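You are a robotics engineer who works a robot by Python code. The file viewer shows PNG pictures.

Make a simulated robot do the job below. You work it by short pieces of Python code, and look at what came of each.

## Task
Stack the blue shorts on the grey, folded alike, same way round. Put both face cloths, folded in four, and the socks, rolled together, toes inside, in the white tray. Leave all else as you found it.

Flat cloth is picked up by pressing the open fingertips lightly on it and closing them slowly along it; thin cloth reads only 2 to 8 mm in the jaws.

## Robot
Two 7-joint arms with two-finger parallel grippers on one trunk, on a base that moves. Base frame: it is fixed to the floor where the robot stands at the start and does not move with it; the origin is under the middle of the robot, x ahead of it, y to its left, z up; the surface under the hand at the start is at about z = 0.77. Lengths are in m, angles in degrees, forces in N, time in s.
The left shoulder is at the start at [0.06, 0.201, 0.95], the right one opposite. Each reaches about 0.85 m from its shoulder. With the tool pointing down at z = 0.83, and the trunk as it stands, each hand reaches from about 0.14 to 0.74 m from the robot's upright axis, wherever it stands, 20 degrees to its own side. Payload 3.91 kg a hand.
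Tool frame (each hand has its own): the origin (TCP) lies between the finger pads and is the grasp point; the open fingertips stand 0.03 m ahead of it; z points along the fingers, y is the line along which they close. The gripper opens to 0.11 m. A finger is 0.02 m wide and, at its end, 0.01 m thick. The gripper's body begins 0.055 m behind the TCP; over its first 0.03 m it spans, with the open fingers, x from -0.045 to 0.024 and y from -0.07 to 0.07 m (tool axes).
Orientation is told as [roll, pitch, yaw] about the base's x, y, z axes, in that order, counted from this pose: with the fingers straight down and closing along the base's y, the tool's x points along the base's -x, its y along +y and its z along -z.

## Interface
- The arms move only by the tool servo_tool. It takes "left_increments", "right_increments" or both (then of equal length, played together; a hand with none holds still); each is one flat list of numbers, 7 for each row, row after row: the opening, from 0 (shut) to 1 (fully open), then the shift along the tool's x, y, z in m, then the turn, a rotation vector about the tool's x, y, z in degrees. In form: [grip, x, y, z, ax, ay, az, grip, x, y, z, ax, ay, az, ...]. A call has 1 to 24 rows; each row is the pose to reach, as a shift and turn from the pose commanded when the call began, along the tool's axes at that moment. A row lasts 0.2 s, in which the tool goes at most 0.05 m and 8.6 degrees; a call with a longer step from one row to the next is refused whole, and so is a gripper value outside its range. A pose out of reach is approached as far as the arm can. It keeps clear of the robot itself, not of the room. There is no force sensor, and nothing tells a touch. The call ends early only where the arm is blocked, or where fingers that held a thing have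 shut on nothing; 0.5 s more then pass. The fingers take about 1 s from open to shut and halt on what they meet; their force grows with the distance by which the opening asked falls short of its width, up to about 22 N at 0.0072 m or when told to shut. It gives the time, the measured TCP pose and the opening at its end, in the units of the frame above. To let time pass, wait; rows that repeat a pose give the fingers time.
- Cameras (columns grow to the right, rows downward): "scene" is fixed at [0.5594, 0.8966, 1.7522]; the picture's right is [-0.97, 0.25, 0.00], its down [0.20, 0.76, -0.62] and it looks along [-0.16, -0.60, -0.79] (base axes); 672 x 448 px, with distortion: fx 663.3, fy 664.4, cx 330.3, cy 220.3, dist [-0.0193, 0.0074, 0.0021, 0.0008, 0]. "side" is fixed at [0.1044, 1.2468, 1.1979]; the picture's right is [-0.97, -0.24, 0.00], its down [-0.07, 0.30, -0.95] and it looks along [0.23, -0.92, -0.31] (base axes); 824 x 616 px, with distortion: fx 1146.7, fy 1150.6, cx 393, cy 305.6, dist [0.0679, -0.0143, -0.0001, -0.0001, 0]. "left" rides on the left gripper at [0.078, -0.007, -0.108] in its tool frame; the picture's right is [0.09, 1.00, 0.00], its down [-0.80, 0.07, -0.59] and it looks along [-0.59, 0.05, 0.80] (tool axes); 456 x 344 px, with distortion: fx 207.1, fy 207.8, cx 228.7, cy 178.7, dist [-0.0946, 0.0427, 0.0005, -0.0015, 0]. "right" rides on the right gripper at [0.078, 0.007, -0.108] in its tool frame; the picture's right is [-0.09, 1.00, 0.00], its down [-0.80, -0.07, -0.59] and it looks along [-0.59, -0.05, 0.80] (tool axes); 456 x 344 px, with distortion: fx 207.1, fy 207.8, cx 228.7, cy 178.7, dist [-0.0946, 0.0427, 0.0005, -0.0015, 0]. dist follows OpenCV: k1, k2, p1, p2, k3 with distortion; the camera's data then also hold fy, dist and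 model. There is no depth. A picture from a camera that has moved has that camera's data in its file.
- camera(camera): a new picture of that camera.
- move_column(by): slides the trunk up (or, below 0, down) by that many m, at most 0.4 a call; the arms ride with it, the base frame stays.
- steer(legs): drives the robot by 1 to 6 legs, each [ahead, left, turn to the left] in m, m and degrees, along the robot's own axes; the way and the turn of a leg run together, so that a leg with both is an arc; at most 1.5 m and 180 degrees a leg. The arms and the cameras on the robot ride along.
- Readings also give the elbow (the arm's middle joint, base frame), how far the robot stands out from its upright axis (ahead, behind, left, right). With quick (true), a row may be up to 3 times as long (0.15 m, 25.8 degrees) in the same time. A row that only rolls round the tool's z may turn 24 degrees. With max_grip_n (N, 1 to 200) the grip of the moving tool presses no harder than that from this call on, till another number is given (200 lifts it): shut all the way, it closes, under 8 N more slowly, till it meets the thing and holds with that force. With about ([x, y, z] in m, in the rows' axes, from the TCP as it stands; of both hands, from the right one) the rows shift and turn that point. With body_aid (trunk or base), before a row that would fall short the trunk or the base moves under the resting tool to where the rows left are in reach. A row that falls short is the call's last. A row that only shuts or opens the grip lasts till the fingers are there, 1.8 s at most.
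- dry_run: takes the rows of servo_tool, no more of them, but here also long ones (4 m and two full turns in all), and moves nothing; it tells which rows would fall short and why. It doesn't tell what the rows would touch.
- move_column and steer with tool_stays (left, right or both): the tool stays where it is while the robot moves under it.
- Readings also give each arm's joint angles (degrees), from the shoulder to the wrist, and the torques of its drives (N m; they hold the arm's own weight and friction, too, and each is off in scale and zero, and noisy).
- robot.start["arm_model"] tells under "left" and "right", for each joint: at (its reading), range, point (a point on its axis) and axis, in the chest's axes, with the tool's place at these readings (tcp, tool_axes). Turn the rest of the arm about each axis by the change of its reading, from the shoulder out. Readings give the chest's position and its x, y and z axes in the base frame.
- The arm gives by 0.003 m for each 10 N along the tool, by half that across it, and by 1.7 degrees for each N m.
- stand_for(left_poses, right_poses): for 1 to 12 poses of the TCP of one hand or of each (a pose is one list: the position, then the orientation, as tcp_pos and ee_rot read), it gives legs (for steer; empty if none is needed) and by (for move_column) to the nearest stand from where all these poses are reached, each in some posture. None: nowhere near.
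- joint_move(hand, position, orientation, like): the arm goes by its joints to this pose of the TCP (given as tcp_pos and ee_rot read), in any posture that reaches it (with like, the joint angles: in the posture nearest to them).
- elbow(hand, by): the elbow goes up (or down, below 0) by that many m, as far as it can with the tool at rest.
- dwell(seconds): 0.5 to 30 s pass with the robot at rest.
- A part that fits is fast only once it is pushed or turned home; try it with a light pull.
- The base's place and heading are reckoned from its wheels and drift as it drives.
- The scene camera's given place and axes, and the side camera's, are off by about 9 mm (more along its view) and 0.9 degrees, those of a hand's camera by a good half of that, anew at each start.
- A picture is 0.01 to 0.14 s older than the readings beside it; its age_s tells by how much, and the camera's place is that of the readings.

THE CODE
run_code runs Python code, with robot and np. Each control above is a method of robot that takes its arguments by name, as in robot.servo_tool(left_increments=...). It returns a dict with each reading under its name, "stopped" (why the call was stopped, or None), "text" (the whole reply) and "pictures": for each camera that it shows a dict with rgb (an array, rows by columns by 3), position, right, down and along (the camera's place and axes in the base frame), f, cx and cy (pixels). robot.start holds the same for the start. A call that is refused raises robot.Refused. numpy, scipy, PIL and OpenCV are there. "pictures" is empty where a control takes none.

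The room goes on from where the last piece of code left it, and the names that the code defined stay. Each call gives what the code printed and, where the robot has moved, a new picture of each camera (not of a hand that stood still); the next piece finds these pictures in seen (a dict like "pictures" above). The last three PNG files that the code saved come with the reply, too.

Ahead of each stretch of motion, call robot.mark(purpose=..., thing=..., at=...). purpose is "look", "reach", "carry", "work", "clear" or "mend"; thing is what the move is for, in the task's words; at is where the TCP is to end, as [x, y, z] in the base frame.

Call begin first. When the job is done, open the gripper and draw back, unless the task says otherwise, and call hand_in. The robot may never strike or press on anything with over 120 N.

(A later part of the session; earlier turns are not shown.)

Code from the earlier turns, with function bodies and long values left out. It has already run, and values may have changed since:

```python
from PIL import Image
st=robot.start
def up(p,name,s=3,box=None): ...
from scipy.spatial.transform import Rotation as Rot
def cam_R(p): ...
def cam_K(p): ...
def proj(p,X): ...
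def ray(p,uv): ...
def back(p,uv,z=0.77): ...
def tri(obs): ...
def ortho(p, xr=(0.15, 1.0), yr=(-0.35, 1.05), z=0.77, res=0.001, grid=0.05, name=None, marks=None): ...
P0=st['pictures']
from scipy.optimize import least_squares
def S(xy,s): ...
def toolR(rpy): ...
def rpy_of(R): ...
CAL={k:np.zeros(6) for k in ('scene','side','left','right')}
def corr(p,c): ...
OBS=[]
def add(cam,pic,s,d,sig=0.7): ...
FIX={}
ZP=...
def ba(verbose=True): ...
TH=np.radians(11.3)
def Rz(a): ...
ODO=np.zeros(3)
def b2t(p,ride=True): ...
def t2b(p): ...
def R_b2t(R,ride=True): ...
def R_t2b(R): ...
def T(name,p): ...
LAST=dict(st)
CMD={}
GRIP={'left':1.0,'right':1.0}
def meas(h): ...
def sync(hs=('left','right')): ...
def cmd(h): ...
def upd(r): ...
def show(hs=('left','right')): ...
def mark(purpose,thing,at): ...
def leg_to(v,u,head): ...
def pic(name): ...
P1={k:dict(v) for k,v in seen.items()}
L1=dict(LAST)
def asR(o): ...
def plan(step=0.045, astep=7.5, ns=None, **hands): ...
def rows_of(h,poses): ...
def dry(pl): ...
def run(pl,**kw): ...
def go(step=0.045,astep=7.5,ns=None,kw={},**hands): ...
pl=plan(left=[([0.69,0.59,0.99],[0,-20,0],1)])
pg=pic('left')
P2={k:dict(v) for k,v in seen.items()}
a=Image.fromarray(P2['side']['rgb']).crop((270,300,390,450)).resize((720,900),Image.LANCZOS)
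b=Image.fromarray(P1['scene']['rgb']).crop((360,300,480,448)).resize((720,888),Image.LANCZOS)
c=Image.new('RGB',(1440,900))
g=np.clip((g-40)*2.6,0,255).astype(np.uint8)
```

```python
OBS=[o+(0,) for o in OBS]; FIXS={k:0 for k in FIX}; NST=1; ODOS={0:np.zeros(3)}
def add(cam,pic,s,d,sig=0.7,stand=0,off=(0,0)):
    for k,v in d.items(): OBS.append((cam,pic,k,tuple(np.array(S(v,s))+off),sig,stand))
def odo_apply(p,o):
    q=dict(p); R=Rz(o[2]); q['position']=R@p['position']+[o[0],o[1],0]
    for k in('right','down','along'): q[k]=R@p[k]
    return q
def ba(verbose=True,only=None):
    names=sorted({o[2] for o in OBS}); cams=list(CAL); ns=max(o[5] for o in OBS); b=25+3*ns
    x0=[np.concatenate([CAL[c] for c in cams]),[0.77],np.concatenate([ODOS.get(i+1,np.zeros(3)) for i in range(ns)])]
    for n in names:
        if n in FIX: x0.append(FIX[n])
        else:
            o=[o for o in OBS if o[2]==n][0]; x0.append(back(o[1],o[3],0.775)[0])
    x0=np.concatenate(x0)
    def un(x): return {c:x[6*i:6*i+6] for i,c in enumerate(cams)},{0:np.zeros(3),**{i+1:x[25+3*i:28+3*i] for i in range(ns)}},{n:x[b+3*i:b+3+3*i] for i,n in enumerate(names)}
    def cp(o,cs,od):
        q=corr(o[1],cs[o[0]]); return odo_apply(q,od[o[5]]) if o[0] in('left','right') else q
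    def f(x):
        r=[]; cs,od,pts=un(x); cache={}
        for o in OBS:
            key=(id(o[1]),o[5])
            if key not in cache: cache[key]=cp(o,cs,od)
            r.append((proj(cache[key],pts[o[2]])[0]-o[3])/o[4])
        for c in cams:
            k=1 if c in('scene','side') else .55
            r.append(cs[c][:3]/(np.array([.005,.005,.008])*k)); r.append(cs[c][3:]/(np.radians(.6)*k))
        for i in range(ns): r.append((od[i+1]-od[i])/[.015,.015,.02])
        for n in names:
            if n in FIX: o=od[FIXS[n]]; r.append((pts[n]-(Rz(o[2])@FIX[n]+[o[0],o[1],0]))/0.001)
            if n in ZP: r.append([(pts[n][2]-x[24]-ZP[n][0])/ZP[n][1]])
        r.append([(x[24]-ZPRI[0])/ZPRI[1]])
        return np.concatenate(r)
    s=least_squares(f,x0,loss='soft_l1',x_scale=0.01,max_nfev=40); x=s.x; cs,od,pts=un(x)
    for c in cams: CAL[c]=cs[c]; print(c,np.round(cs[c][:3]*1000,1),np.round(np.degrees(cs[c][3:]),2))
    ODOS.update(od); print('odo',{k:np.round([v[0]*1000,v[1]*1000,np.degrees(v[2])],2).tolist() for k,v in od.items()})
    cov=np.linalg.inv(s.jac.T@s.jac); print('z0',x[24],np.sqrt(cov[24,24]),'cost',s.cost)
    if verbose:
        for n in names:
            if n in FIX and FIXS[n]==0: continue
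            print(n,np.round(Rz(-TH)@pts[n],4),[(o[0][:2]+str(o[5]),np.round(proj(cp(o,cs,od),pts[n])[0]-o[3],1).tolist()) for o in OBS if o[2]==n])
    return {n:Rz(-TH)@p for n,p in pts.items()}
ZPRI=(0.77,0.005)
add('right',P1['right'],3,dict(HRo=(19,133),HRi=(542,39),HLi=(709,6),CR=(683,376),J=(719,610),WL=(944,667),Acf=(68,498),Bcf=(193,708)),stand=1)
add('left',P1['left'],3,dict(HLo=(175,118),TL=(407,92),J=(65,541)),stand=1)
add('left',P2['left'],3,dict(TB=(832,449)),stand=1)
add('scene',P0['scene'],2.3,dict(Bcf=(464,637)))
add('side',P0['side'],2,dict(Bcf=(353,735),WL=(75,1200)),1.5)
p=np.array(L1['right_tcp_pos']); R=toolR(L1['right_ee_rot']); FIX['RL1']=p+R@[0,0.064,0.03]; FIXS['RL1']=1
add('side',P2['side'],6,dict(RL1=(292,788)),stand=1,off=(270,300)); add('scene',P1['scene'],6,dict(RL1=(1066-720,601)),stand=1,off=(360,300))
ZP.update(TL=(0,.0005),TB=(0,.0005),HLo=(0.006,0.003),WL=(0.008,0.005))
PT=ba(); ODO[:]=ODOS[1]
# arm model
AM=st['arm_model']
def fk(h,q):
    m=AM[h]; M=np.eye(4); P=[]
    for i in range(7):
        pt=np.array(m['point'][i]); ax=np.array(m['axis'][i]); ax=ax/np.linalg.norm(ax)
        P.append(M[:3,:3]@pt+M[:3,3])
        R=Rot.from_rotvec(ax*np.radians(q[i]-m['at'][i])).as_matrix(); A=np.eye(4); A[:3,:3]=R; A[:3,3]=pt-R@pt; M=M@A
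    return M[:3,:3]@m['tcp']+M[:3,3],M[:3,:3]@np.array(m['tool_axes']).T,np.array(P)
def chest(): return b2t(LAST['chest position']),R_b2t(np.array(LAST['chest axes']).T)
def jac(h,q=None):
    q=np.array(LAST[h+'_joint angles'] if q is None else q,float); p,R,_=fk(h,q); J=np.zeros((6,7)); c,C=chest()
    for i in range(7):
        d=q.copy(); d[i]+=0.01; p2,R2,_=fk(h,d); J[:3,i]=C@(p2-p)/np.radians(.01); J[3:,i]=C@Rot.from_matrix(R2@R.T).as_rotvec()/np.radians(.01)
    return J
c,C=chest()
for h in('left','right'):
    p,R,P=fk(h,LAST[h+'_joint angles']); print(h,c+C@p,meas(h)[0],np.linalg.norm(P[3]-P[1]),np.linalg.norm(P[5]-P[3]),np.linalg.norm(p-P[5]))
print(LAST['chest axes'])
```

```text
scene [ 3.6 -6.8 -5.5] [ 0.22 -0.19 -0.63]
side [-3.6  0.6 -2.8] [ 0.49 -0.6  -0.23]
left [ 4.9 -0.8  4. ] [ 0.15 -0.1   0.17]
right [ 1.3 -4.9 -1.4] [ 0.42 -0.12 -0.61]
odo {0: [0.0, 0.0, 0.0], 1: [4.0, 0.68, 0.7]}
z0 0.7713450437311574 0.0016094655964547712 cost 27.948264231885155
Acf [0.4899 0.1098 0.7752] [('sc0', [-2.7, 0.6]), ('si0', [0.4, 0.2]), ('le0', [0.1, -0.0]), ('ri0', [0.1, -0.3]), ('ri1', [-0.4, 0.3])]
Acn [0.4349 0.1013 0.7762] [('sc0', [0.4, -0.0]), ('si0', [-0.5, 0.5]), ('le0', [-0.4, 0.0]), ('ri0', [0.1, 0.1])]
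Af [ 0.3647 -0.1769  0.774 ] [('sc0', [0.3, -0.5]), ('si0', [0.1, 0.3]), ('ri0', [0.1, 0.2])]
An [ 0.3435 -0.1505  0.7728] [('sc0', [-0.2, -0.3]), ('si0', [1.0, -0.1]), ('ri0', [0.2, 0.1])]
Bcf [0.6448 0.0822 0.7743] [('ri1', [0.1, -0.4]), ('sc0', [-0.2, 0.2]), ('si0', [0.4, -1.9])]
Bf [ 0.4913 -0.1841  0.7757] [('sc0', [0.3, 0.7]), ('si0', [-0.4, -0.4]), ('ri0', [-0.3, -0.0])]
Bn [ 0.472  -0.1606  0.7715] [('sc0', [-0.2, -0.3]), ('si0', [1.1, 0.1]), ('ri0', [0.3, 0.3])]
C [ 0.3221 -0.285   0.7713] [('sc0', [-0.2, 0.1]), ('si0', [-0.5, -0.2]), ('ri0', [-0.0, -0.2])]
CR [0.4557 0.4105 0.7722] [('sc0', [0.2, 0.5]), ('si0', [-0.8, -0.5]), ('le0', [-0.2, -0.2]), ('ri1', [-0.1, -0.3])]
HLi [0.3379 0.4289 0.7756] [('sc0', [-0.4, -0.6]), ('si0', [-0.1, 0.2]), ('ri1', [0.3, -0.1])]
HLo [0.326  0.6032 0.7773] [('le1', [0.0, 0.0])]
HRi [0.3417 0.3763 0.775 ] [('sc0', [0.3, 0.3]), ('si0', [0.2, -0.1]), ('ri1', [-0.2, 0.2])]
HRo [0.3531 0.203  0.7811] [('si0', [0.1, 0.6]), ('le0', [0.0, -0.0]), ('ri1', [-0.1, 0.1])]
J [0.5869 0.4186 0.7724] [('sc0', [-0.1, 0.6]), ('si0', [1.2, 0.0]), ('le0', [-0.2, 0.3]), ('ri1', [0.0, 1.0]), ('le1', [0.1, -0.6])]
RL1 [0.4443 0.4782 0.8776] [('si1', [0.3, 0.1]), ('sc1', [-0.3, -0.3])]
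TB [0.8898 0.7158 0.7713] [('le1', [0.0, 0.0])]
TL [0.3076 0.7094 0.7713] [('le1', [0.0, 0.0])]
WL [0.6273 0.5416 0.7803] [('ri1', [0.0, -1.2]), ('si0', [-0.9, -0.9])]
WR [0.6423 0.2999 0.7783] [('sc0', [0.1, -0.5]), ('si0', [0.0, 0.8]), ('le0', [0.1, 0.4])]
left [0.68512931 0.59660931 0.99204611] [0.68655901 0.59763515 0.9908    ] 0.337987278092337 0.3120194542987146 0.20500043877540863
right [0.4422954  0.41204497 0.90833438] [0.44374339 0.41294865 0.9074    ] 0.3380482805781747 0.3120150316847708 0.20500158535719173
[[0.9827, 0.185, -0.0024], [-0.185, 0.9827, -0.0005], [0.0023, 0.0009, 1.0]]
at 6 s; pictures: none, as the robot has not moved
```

```python
ZT=0.771
def tip(p,o,g=None):
    R=asR(o); return (np.array(p,float)-0.03*R[:,2],R,g)
def G(w): return w/0.11
AX=np.radians(3.7); CRO=np.array([0.4557,0.4105])
def sh(a,b,h): 
    return np.array([CRO[0]+a*np.cos(AX)-b*np.sin(AX),CRO[1]+a*np.sin(AX)+b*np.cos(AX),ZT+h])
o0=[0,0,3.7]
pl=plan(left=[tip(sh(0.16,0.101,0.035),o0,G(0.046))],right=[tip(sh(-0.092,0.179,0.035),o0,G(0.05))])
dry(pl)
def foldplan(n=14,hl=0.075,hr=0.154,rollL=35,rollR=45,pitchL=-18):
    L=[];Rr=[]
    for i in range(1,n+1):
        s=i/n; ph=np.pi*s
        L.append(tip(sh(0.16,hl*np.cos(ph),0.002+0.9*hl*np.sin(ph)+0.025*s),[rollL*s**1.5,pitchL*s**1.5,3.7]))
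        Rr.append(tip(sh(-0.092,hr*np.cos(ph),0.002+0.8*hr*np.sin(ph)+0.022*s),[rollR*s**1.5,0,3.7]))
    return L,Rr
L,Rr=foldplan()
pl2=plan(step=1,astep=90,left=[tip(sh(0.16,0.101,0.1),o0),tip(sh(0.16,0.101,0.035),o0),tip(sh(0.16,0.101,0.0),o0)]+L,right=[tip(sh(-0.092,0.1,0.07),o0),tip(sh(-0.092,0.179,0.035),o0),tip(sh(-0.092,0.179,0.0),o0)]+Rr)
dry(pl2);
```

```text
DRY n=5: every row is in reach
DRY n=17: right hand would fall short: row 6 (row 6: the arm would meet the other arm; short by 0.032 m and 2.0 degrees; another posture of the arm reaches the last pose; with body_aid the robot looks for a place from which the rows are in reach)
at 6 s; pictures: scene, side
```

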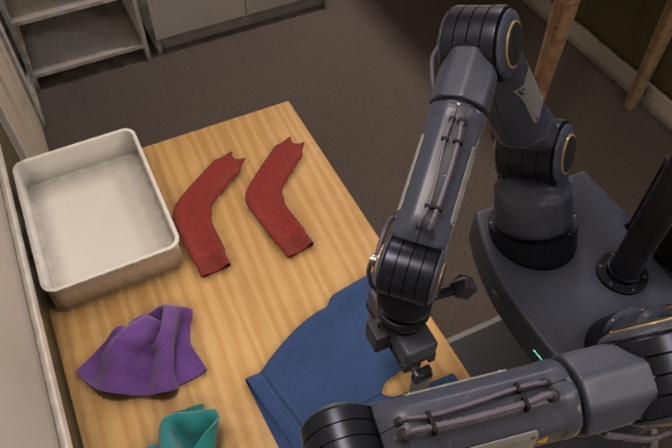

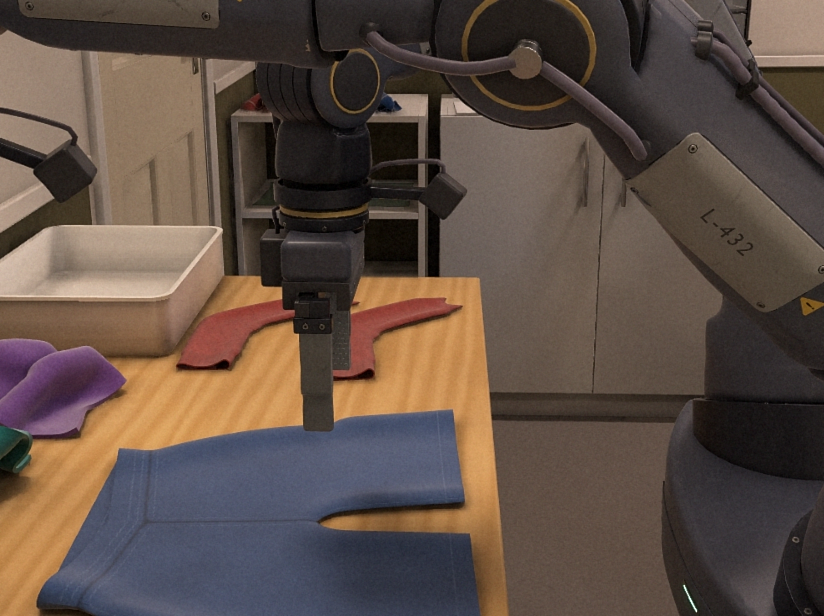

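```python
def shoulder(h,dz=0,base=None):
    loc=np.array(AM[h]['point'][1])
    if base is None:
        c,C=chest(); return c+C@loc+[0,0,dz]
    return np.array([base[0],base[1],LAST['chest position'][2]+dz])+Rz(np.radians(base[2]))@loc
def elbow_of(h,Sh,W,sw):
    d=W-Sh; L=np.linalg.norm(d); n=d/L
    if L>0.648: return None
    a=(0.338**2-0.312**2+L*L)/(2*L); r=np.sqrt(max(0.338**2-a*a,0))
    upv=np.array([0,0,1.])-n[2]*n; upv/=np.linalg.norm(upv); lf=np.cross(upv,n)*(1 if h=='left' else -1)
    return Sh+a*n+r*(np.cos(np.radians(sw))*upv+np.sin(np.radians(sw))*lf)
def swivel(h):
    Sh=shoulder(h); p,R=meas(h); W=p-0.205*R[:,2]; E=b2t(LAST[h+'_elbow'])
    sws=np.arange(-90,120); return sws[np.argmin([np.linalg.norm(elbow_of(h,Sh,W,s)-E) for s in sws])]
def armpts(h,p,R,dz,sw,base=None):
    Sh=shoulder(h,dz,base); W=p-0.205*R[:,2]; E=elbow_of(h,Sh,W,sw)
    if E is None: return None
    t=np.linspace(0,1,15)[:,None]; return np.vstack([Sh+t*(E-Sh),E+t*(W-E),W+t*(p-0.07*R[:,2]-W)])
def gap(l,r,dz,swl,swr,base=None):
    A=armpts('left',l[0],l[1],dz,swl,base);B=armpts('right',r[0],r[1],dz,swr,base)
    if A is None or B is None: return -1
    return np.min(np.linalg.norm(A[:,None]-B[None],axis=2))
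print(swivel('left'),swivel('right'))
for dz in(0,0.1,0.19):
    for swl in (20,45):
        print(dz,swl,[int(1000*gap(l,r,dz,swl,15)) for l,r in zip(pl2['left'],pl2['right'])])
def foldplan(n=14,hl=0.075,hr=0.154,rollL=35,rollR=45,pitchL=-18):
    L=[];Rr=[]
    for i in range(1,n+1):
        s=i/n; ph=np.pi*s
        L.append(tip(sh(0.16,hl*np.cos(ph),0.002+0.9*hl*np.sin(ph)+0.025*s),[rollL*(s**3-0.9*np.sin(np.pi*s)*(1-s)),pitchL*s**2.5,3.7]))
        Rr.append(tip(sh(-0.092,hr*np.cos(ph),0.002+0.75*hr*np.sin(ph)+0.022*s),[rollR*min(1,s*1.8)**0.9,0,3.7]))
    return L,Rr
L,Rr=foldplan()
pl2=plan(step=1,astep=90,left=[tip(sh(0.16,0.101,0.1),o0),tip(sh(0.16,0.101,0.035),o0),tip(sh(0.16,0.101,0.0),o0)]+L,right=[tip(sh(-0.092,0.1,0.07),o0),tip(sh(-0.092,0.179,0.035),o0),tip(sh(-0.092,0.179,0.0),o0)]+Rr)
for dz in(0,0.1,0.19):
    for swl in (20,45):
        print(dz,swl,[int(1000*gap(l,r,dz,swl,15)) for l,r in zip(pl2['left'],pl2['right'])])
dry(pl2);
```

```text
25 19
0 20 [118, 91, 105, 91, 77, 73, 82, 98, 116, 133, 149, 162, 172, 180, 186, 190, 191]
0 45 [141, 93, 107, 100, 98, 106, 118, 131, 144, 156, 167, 176, 183, 188, 192, 194, 194]
0.1 20 [158, 115, 120, 119, 117, 110, 109, 116, 130, 147, 161, 174, 183, 190, 195, 197, 197]
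0.1 45 [169, 130, 137, 130, 124, 125, 133, 145, 158, 169, 179, 187, 193, 198, 200, 201, 199]
0.19 20 [177, 122, 123, 123, 127, 130, 130, 133, 142, 154, 168, 179, 188, 193, 196, -1000, -1000]
0.19 45 [188, 142, 144, 145, 142, 141, 144, 153, 164, 175, 184, 191, 196, 199, 200, -1000, -1000]
0 20 [118, 91, 105, 113, 135, 166, 197, 221, 240, 254, 262, 260, 254, 245, 231, 213, 191]
0 45 [141, 93, 107, 132, 163, 194, 219, 239, 254, 261, 263, 261, 257, 250, 235, 217, 194]
0.1 20 [158, 115, 120, 146, 161, 186, 216, 240, 257, 261, 263, 261, 257, 251, 239, 221, 197]
0.1 45 [169, 130, 137, 155, 179, 208, 234, 253, 257, 261, 263, 261, 257, 251, 242, 224, 199]
0.19 20 [177, 122, 123, 155, 178, 200, 227, 251, 257, 261, 263, 261, 257, 251, 241, 221, -1000]
0.19 45 [188, 142, 144, 168, 189, 216, 241, 254, 257, 261, 263, 261, 257, 251, 242, 223, -1000]
DRY n=17: every row is in reach
at 6 s; pictures: scene, side
```

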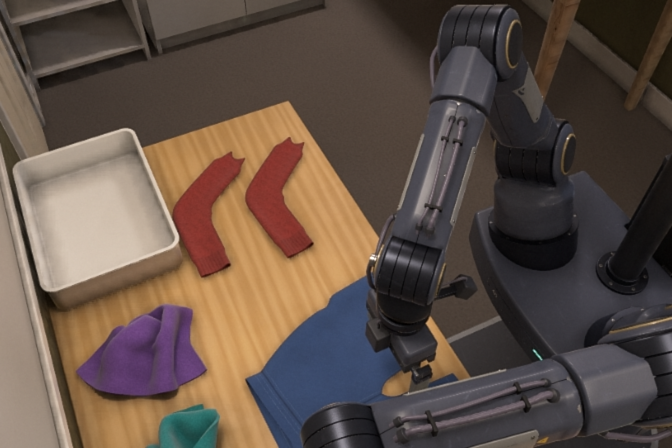

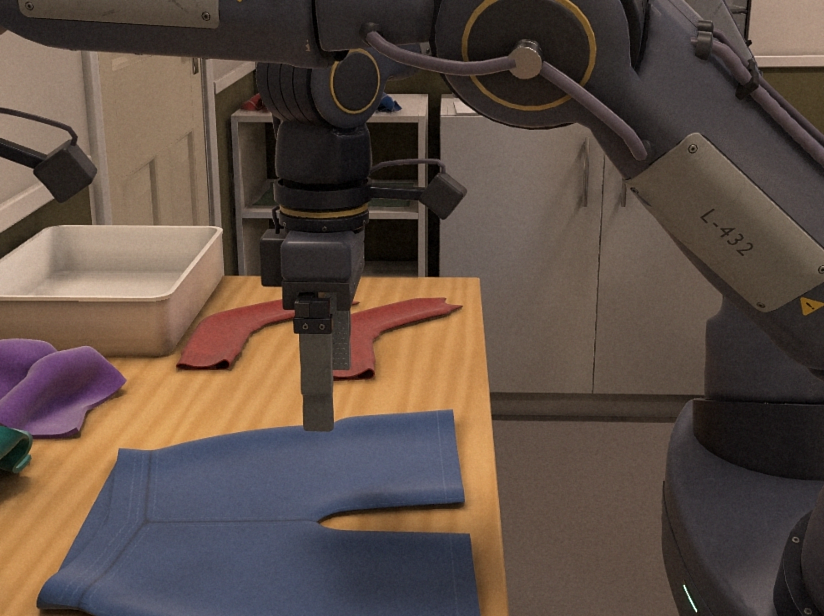

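```python
mark('reach','blue shorts',sh(0.16,0.101,0.06))
upd(robot.move_column(by=0.08,tool_stays='both')); sync()
pl=plan(left=[tip(sh(0.16,0.101,0.03),o0,G(0.046))],right=[tip(sh(-0.092,0.179,0.03),o0,G(0.05))],step=0.035)
r=dry(pl)
if 'every row' in r['text']: run(pl)
show()
pl_,pr_=pic('left'),pic('right'); up(pl_,'a.png',3); up(pr_,'b.png',3)
```

```text
DRY n=6: every row is in reach
left p [0.6095 0.5222 0.8312] rpy [-0.1 -0.3  3.4] w 0.0463 err mm [0.6 0.6 0.2] q [-6.2, 61.6, 2.8, 63.5, -26.1, 60.0, 25.1] tq [-6.51, -17.16, 2.96, -5.66, 0.1, 0.04, 0.34] elb [0.353 0.621 1.192]
right p [0.3523 0.583  0.8309] rpy [0.1 0.  3.6] w 0.0498 err mm [-0.1 -0.2 -0.1] q [-49.8, 65.4, 2.7, 83.4, -20.0, 48.7, 63.2] tq [-3.39, -16.86, 2.27, -4.59, 0.11, 0.06, -0.12] elb [0.257 0.366 1.242]
t 9.2 stopped None base [-0.     0.392] 0.1 chest z 1.0296 out [0.66, 0.29, 0.3, 0.3]
at 9 s; pictures: scene, right, left, side, a.png, b.png
```

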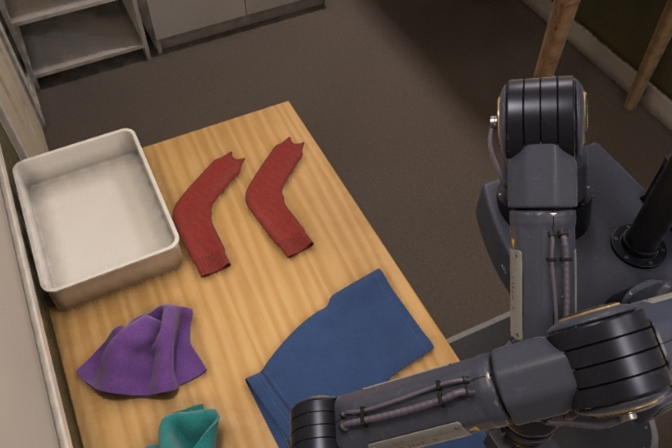

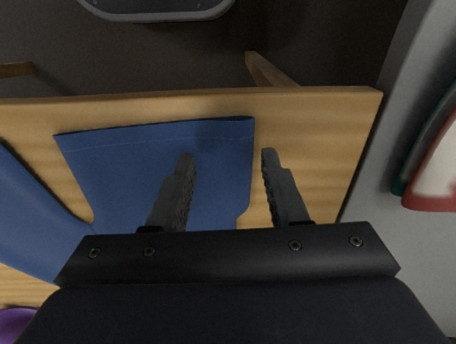

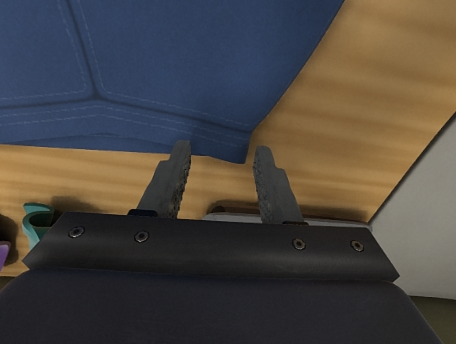

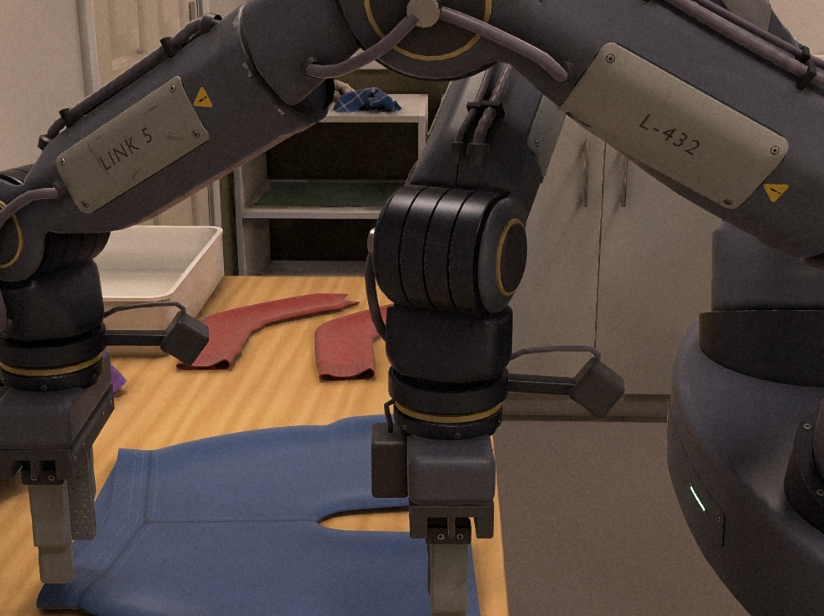

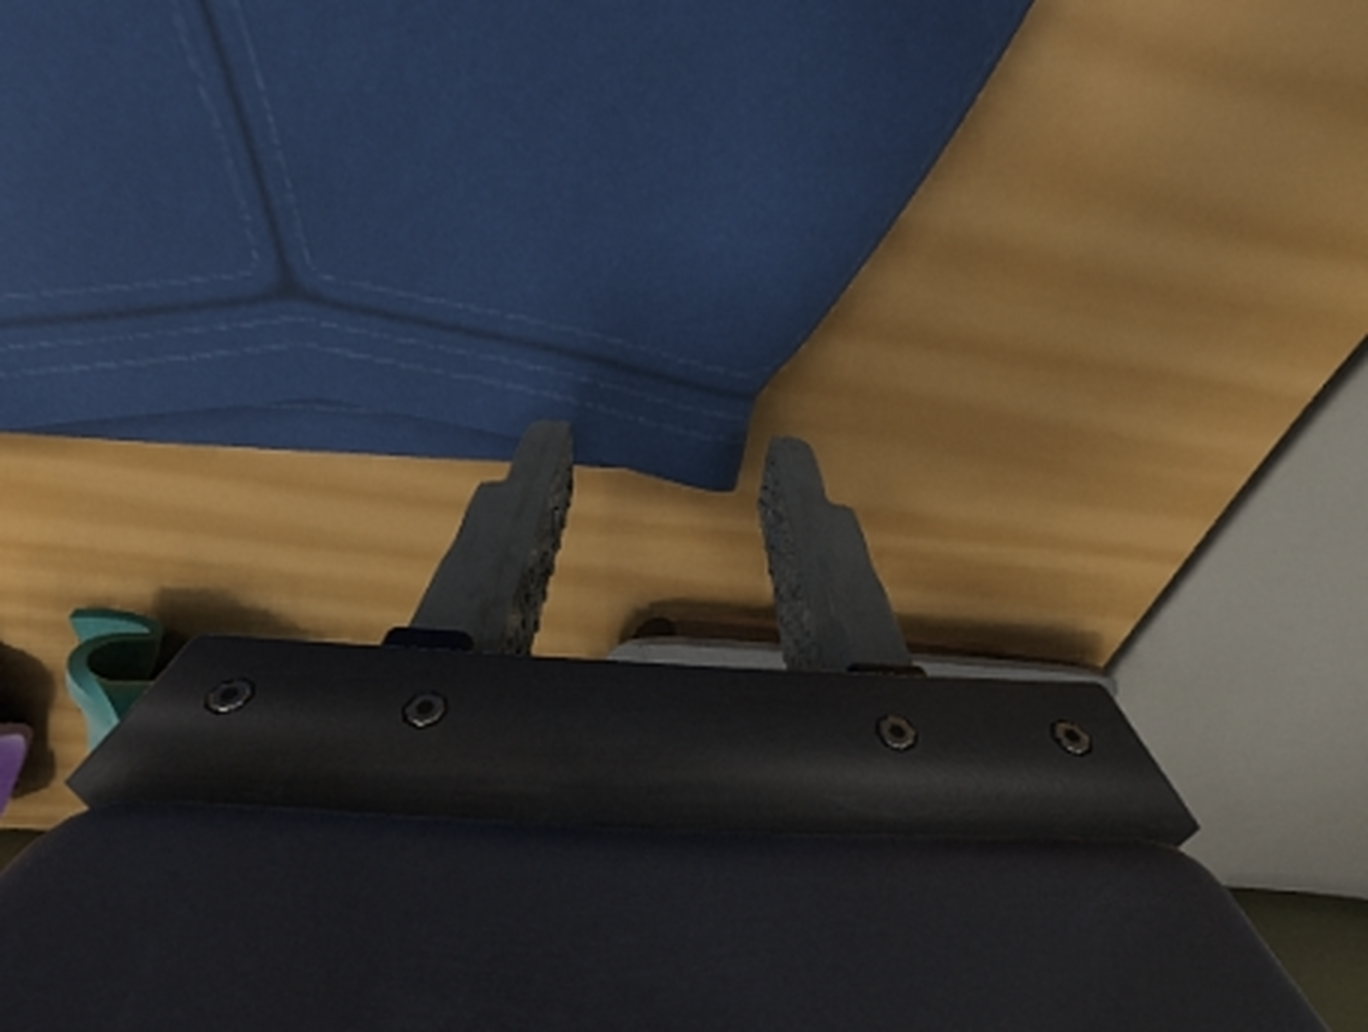

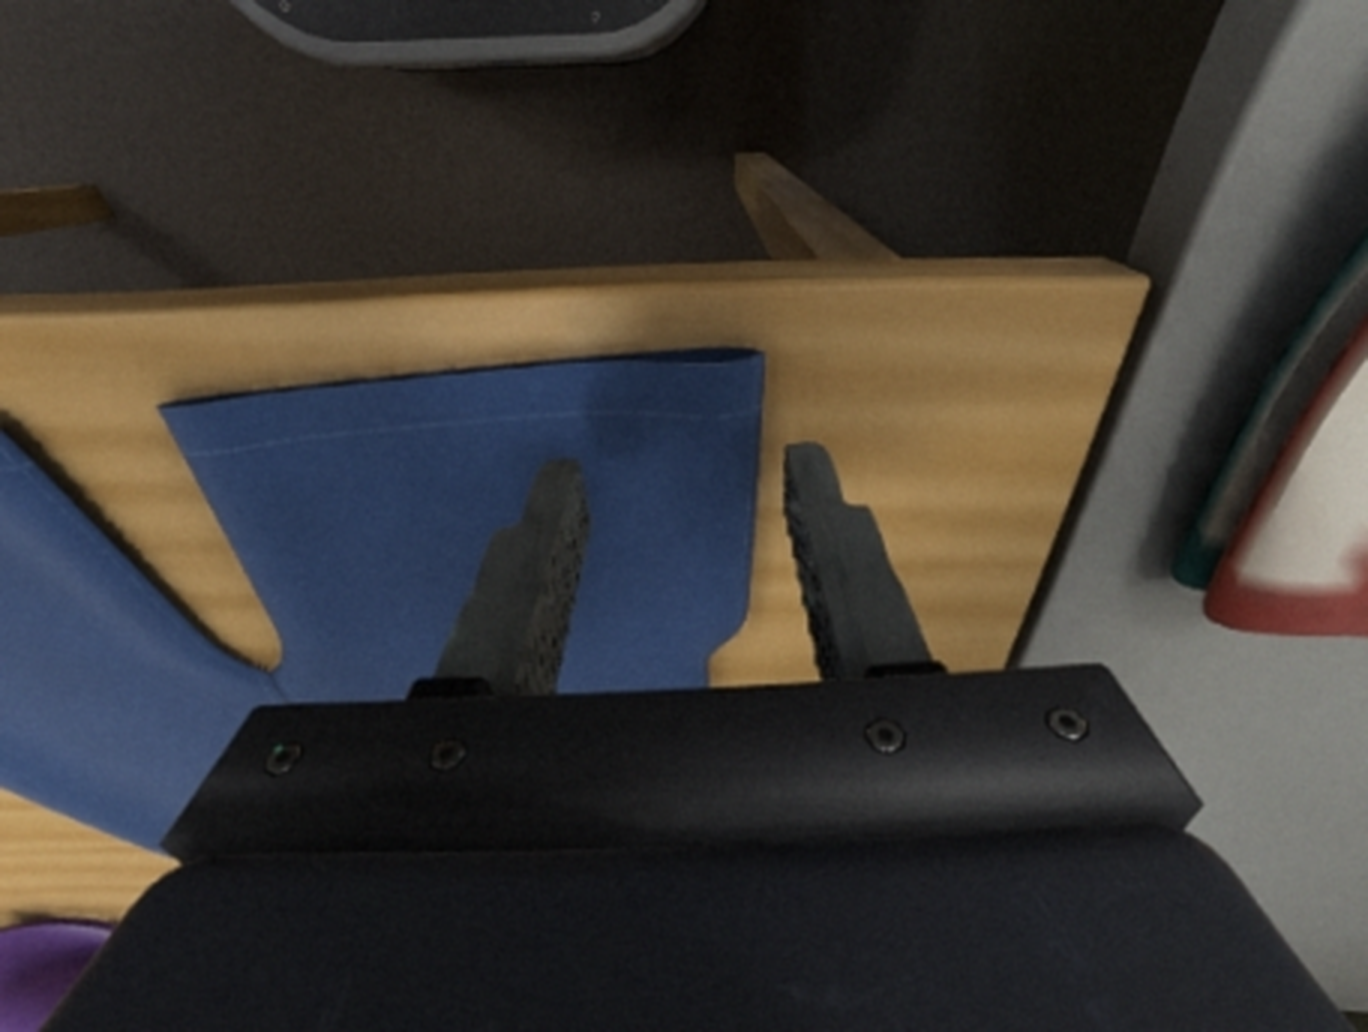

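```python
P3={k:dict(v) for k,v in seen.items()}
print('left leg foot',back(pr_,[S((735,156),3),S((766,153),3),S((736,185),3)],0).round(3))
print('right leg foot',back(pr_,[S((95,184),3),S((115,213),3)],0).round(3))
for z in(0.15,0.2,0.25): print('base front',z,back(pr_,[S((400,68),3),S((600,62),3),S((700,15),3),S((235,5),3)],z).round(3).tolist())
print('table edge low',back(pr_,[S((1108,258),3)],0.745).round(3),back(pr_,[S((1149,277),3)],ZT).round(3))
print('2nd table',back(pr_,[S((1220,0),3),S((1130,255),3),S((1290,0),3)],0.75).round(3))
def foot(h,p=None,R=None,w=None):
    if p is None: p,R=cmd(h)
    if w is None: w=GRIP[h]*0.11
    return [p+R@[x,s*(w/2+y),0.03] for s in(1,-1) for x in(-.01,.01) for y in(0,.01)]
a=ortho(pl_,xr=(0.52,0.70),yr=(0.38,0.62),z=ZT+0.006,res=0.0003,grid=0.02,marks=foot('left'))
b=ortho(pr_,xr=(0.29,0.47),yr=(0.42,0.66),z=ZT+0.006,res=0.0003,grid=0.02,marks=foot('right'))
Image.fromarray(np.hstack([a[:600,:800],b[:600,:800]])).save('a.png')
```

```text
left leg foot [[0.333 0.643 0.   ]
 [0.33  0.684 0.   ]
 [0.368 0.645 0.   ]]
right leg foot [[ 0.342 -0.233  0.   ]
 [ 0.377 -0.227  0.   ]]
base front 0.15 [[0.232, 0.282, 0.15], [0.234, 0.492, 0.15], [0.197, 0.596, 0.15], [0.181, 0.133, 0.15]]
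base front 0.2 [[0.235, 0.301, 0.2], [0.236, 0.498, 0.2], [0.202, 0.596, 0.2], [0.187, 0.161, 0.2]]
base front 0.25 [[0.237, 0.321, 0.25], [0.238, 0.504, 0.25], [0.206, 0.595, 0.25], [0.192, 0.19, 0.25]]
table edge low [[0.309 0.71  0.745]] [[0.308 0.706 0.771]]
2nd table [[0.253 0.711 0.75 ]
 [0.307 0.713 0.75 ]
 [0.254 0.726 0.75 ]]
at 9 s; pictures: a.png
```

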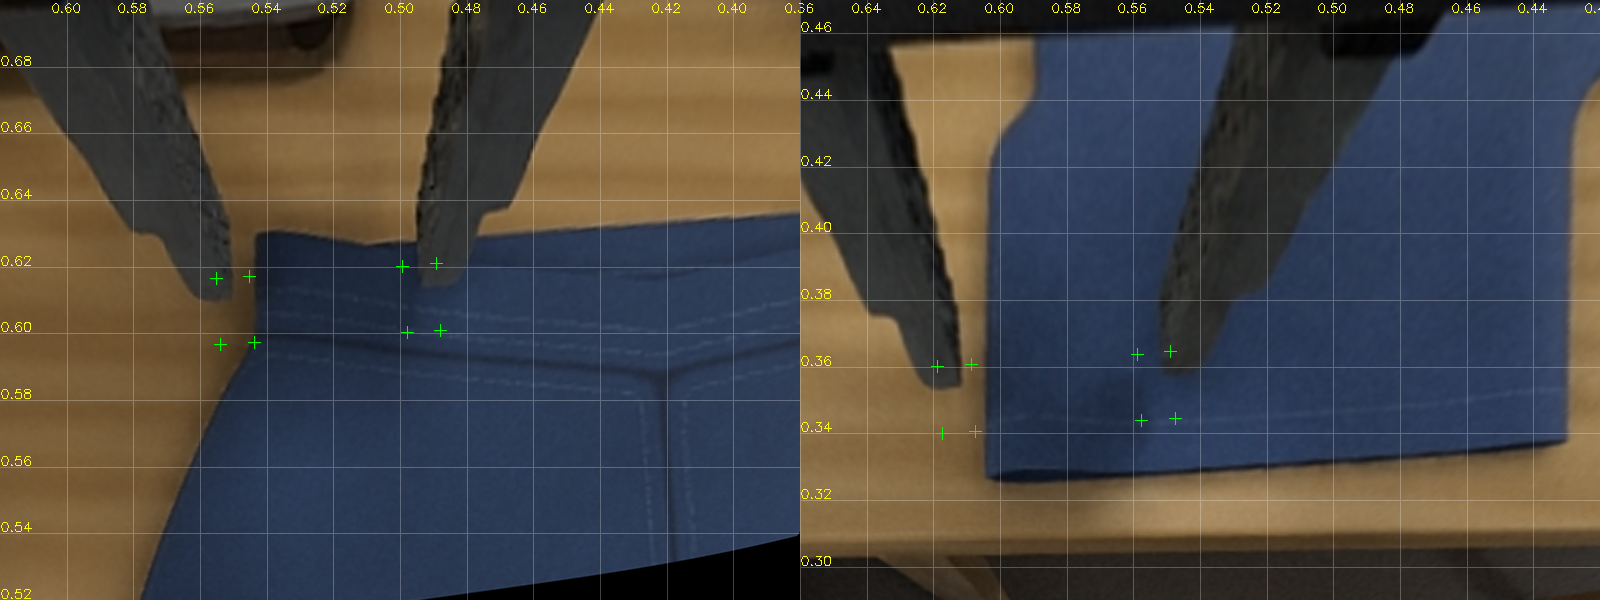

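```python
def force(h,tq0):
    J=jac(h); d=np.array(LAST[h+'_joint torques'])-np.array(tq0)
    return np.round(-np.linalg.lstsq(J[:3].T,d,rcond=None)[0],1)
TQ0={h:list(LAST[h+'_joint torques']) for h in('left','right')}
mark('reach','blue shorts',sh(0.161,0.103,0.03))
go(step=[0.015,0.005],left=[tip(sh(0.161,0.103,0.008),o0),tip(sh(0.161,0.103,0.0005),o0)],right=[tip(sh(-0.092,0.179,0.008),o0),tip(sh(-0.092,0.179,0.0005),o0)])
show(); print([force(h,TQ0[h]) for h in TQ0])
up(pic('left'),'a.png',3,(100,60,356,240)); up(pic('right'),'b.png',3,(100,60,356,240))
```

```text
left p [0.6102 0.5244 0.8031] rpy [-0.2 -0.3  3.4] w 0.0463 err mm [0.5 0.8 1.6] q [-5.2, 64.4, 2.3, 63.2, -26.4, 57.1, 24.8] tq [-5.36, -15.31, 2.9, -5.2, 0.08, 0.02, 0.22] elb [0.361 0.621 1.177]
right p [0.3522 0.5834 0.8028] rpy [0.1 0.  3.6] w 0.0497 err mm [-0.1  0.2  1.3] q [-49.5, 68.8, 1.9, 83.1, -20.4, 45.5, 63.5] tq [-2.97, -15.35, 1.92, -4.62, -0.01, 0.01, -0.09] elb [0.263 0.377 1.227]
t 10.5 stopped None base [-0.     0.392] 0.1 chest z 1.0297 out [0.66, 0.29, 0.29, 0.3]
[array([-1. , -0.1,  4. ]), array([-1.2, -1.1,  3.8])]
at 11 s; pictures: scene, right, left, side, a.png, b.png
```

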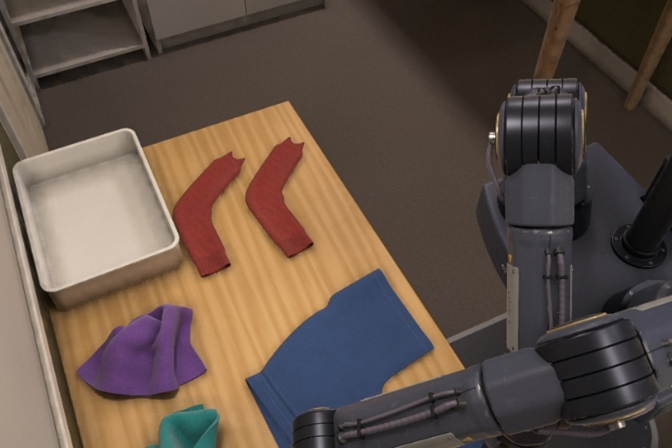

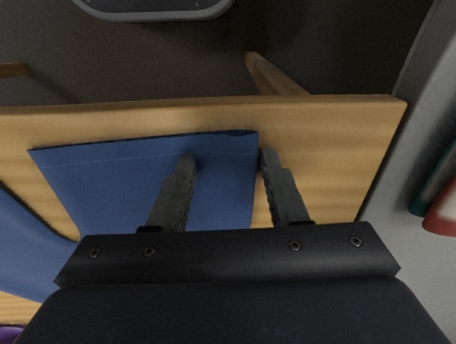

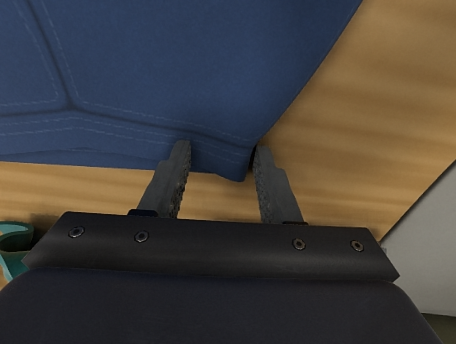

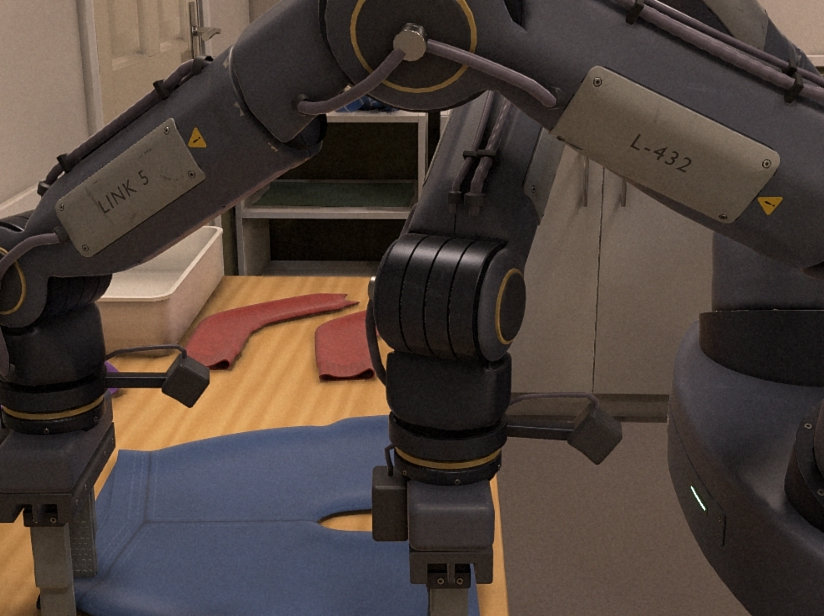

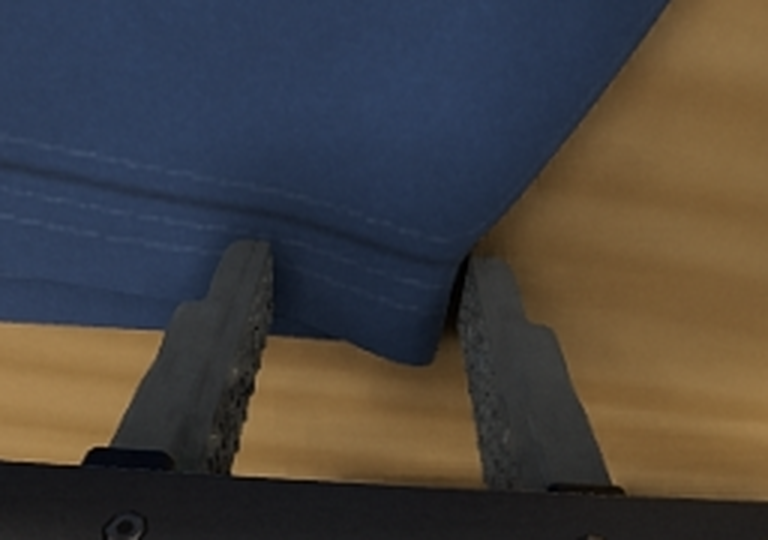

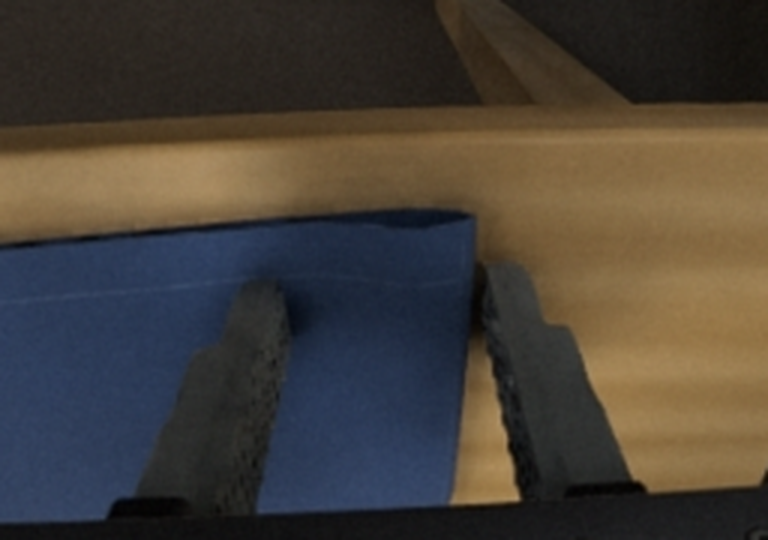

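```python
def closeplan(h,side=0,n=6,wend=0.004,lift=0.0,hold=1):
    # side=-1: finger at tool -y stays put; +1: finger at tool +y stays; 0: both move
    p,R=cmd(h); w0=GRIP[h]*0.11; out=[]
    for i in range(1,n+hold+1):
        s=min(1,i/n); sl=min(1,max(0,(i-1)/n))
        out.append((p+R[:,1]*side*(w0-wend)/2*sl+[0,0,lift*sl],R,G(w0*(1-s))))
    return out
mark('reach','blue shorts',sh(0.161,0.082,0.03))
run({'left':closeplan('left',-1),'right':closeplan('right',-1)})
show(); print([force(h,TQ0[h]) for h in TQ0])
up(pic('left'),'a.png',4,(100,60,356,240)); up(pic('right'),'b.png',4,(100,60,356,240))
```

```text
left p [0.6113 0.5038 0.8035] rpy [0.1 0.1 3.6] w 0.0049 err mm [0.2 1.1 2. ] q [-7.3, 66.0, 2.2, 61.2, -26.0, 58.6, 26.6] tq [-6.66, -15.32, 2.96, -5.09, 0.49, -0.28, 0.22] elb [0.364 0.606 1.173]
right p [0.3539 0.5608 0.8028] rpy [ 0.  -0.1  3.7] w 0.0085 err mm [0.1 0.6 1.3] q [-48.2, 66.5, 1.1, 87.5, -21.1, 43.2, 62.7] tq [-3.45, -14.49, 1.89, -2.8, 0.2, 0.37, -0.05] elb [0.265 0.364 1.236]
t 12.8 stopped None base [-0.     0.392] 0.1 chest z 1.0296 out [0.66, 0.29, 0.29, 0.3]
[array([-0.9,  1.4,  3.5]), array([1.8, 1.3, 4. ])]
at 13 s; pictures: scene, right, left, side, a.png, b.png
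```

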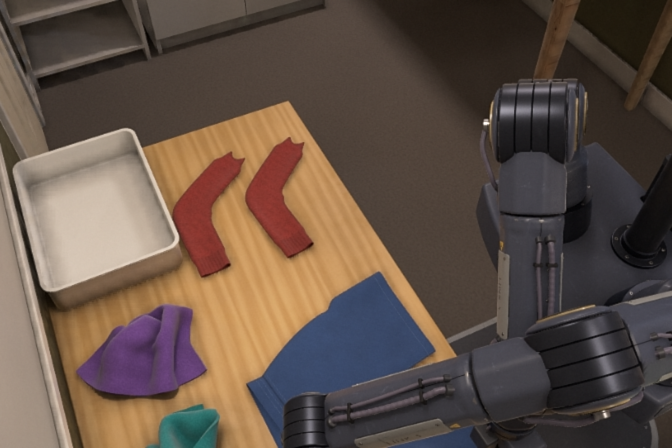

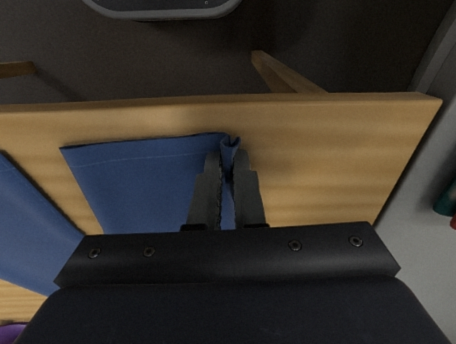

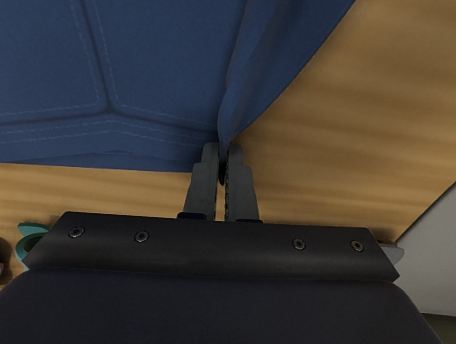

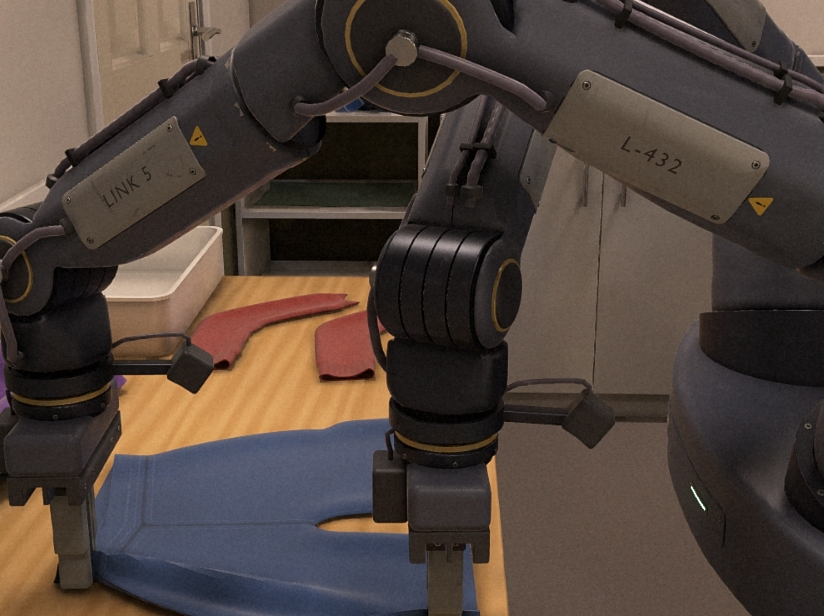

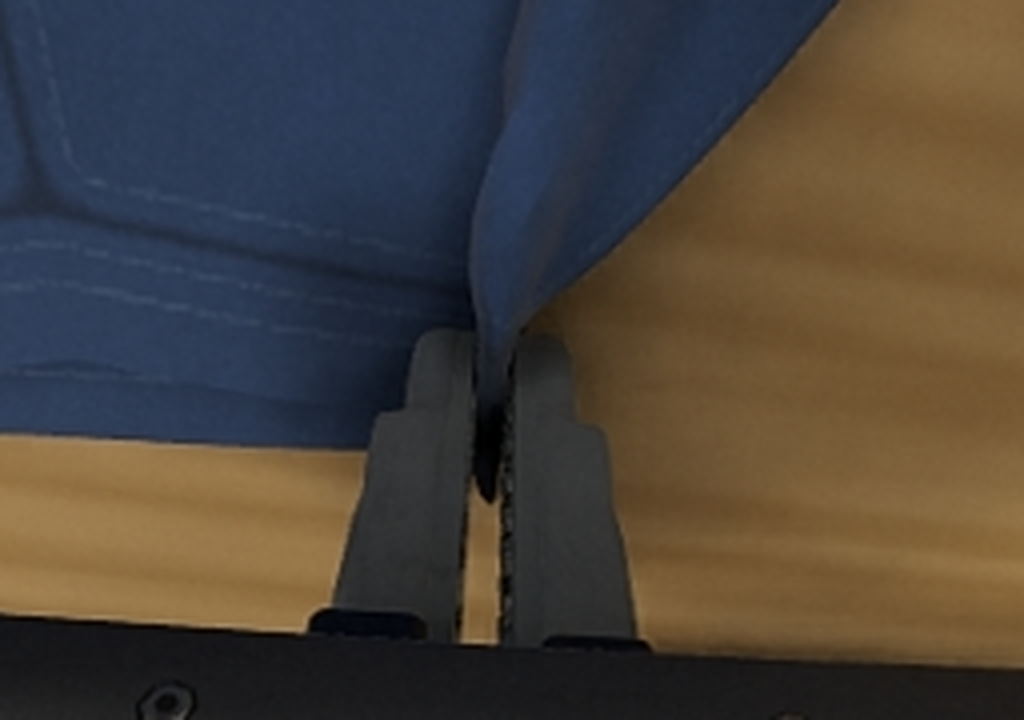

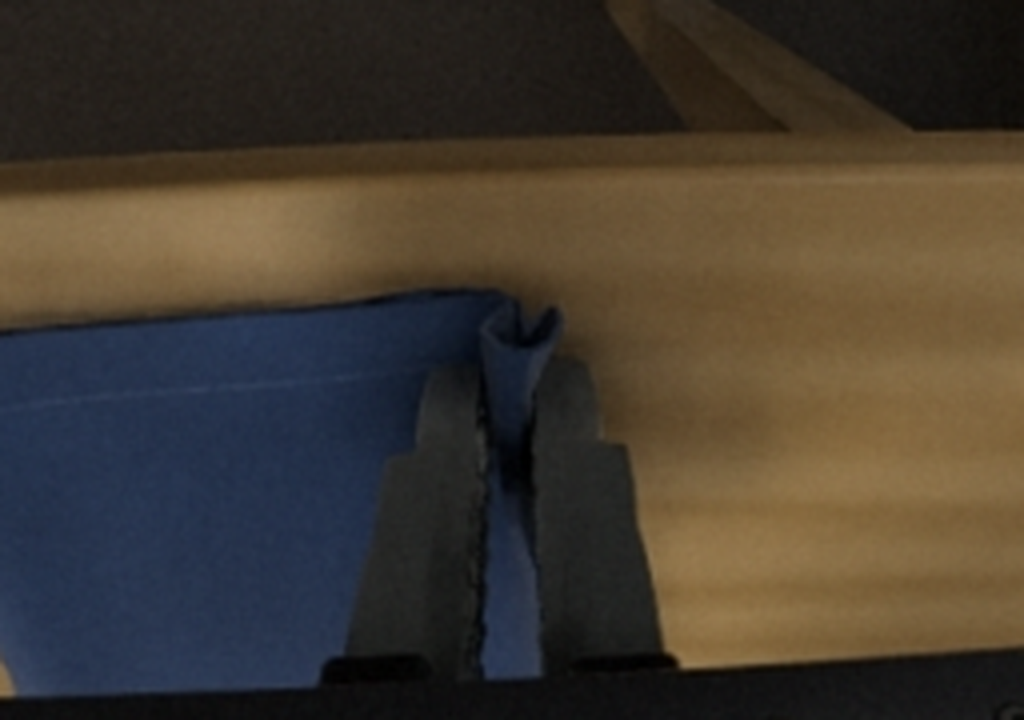

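```python
P4={k:dict(v) for k,v in seen.items()}
kw=dict(xr=(0.29,0.69),yr=(0.15,0.55),z=ZT+0.004,res=0.0005,grid=0.05)
Image.fromarray(np.hstack([ortho(T('side',P0['side']),**kw),ortho(T('side',P4['side']),**kw)])).save('a.png')
Image.fromarray(np.hstack([ortho(T('scene',P3['scene']),**kw),ortho(T('scene',P4['scene']),**kw)])).save('b.png')
kw=dict(xr=(0.5,0.69),yr=(0.25,0.6),z=ZT+0.003,res=0.0004,grid=0.05)
Image.fromarray(np.vstack([ortho(T('left',P3['left']),**kw),ortho(T('left',P4['left']),**kw)])).save('c.png')
```

```text
at 13 s; pictures: a.png, b.png, c.png
```

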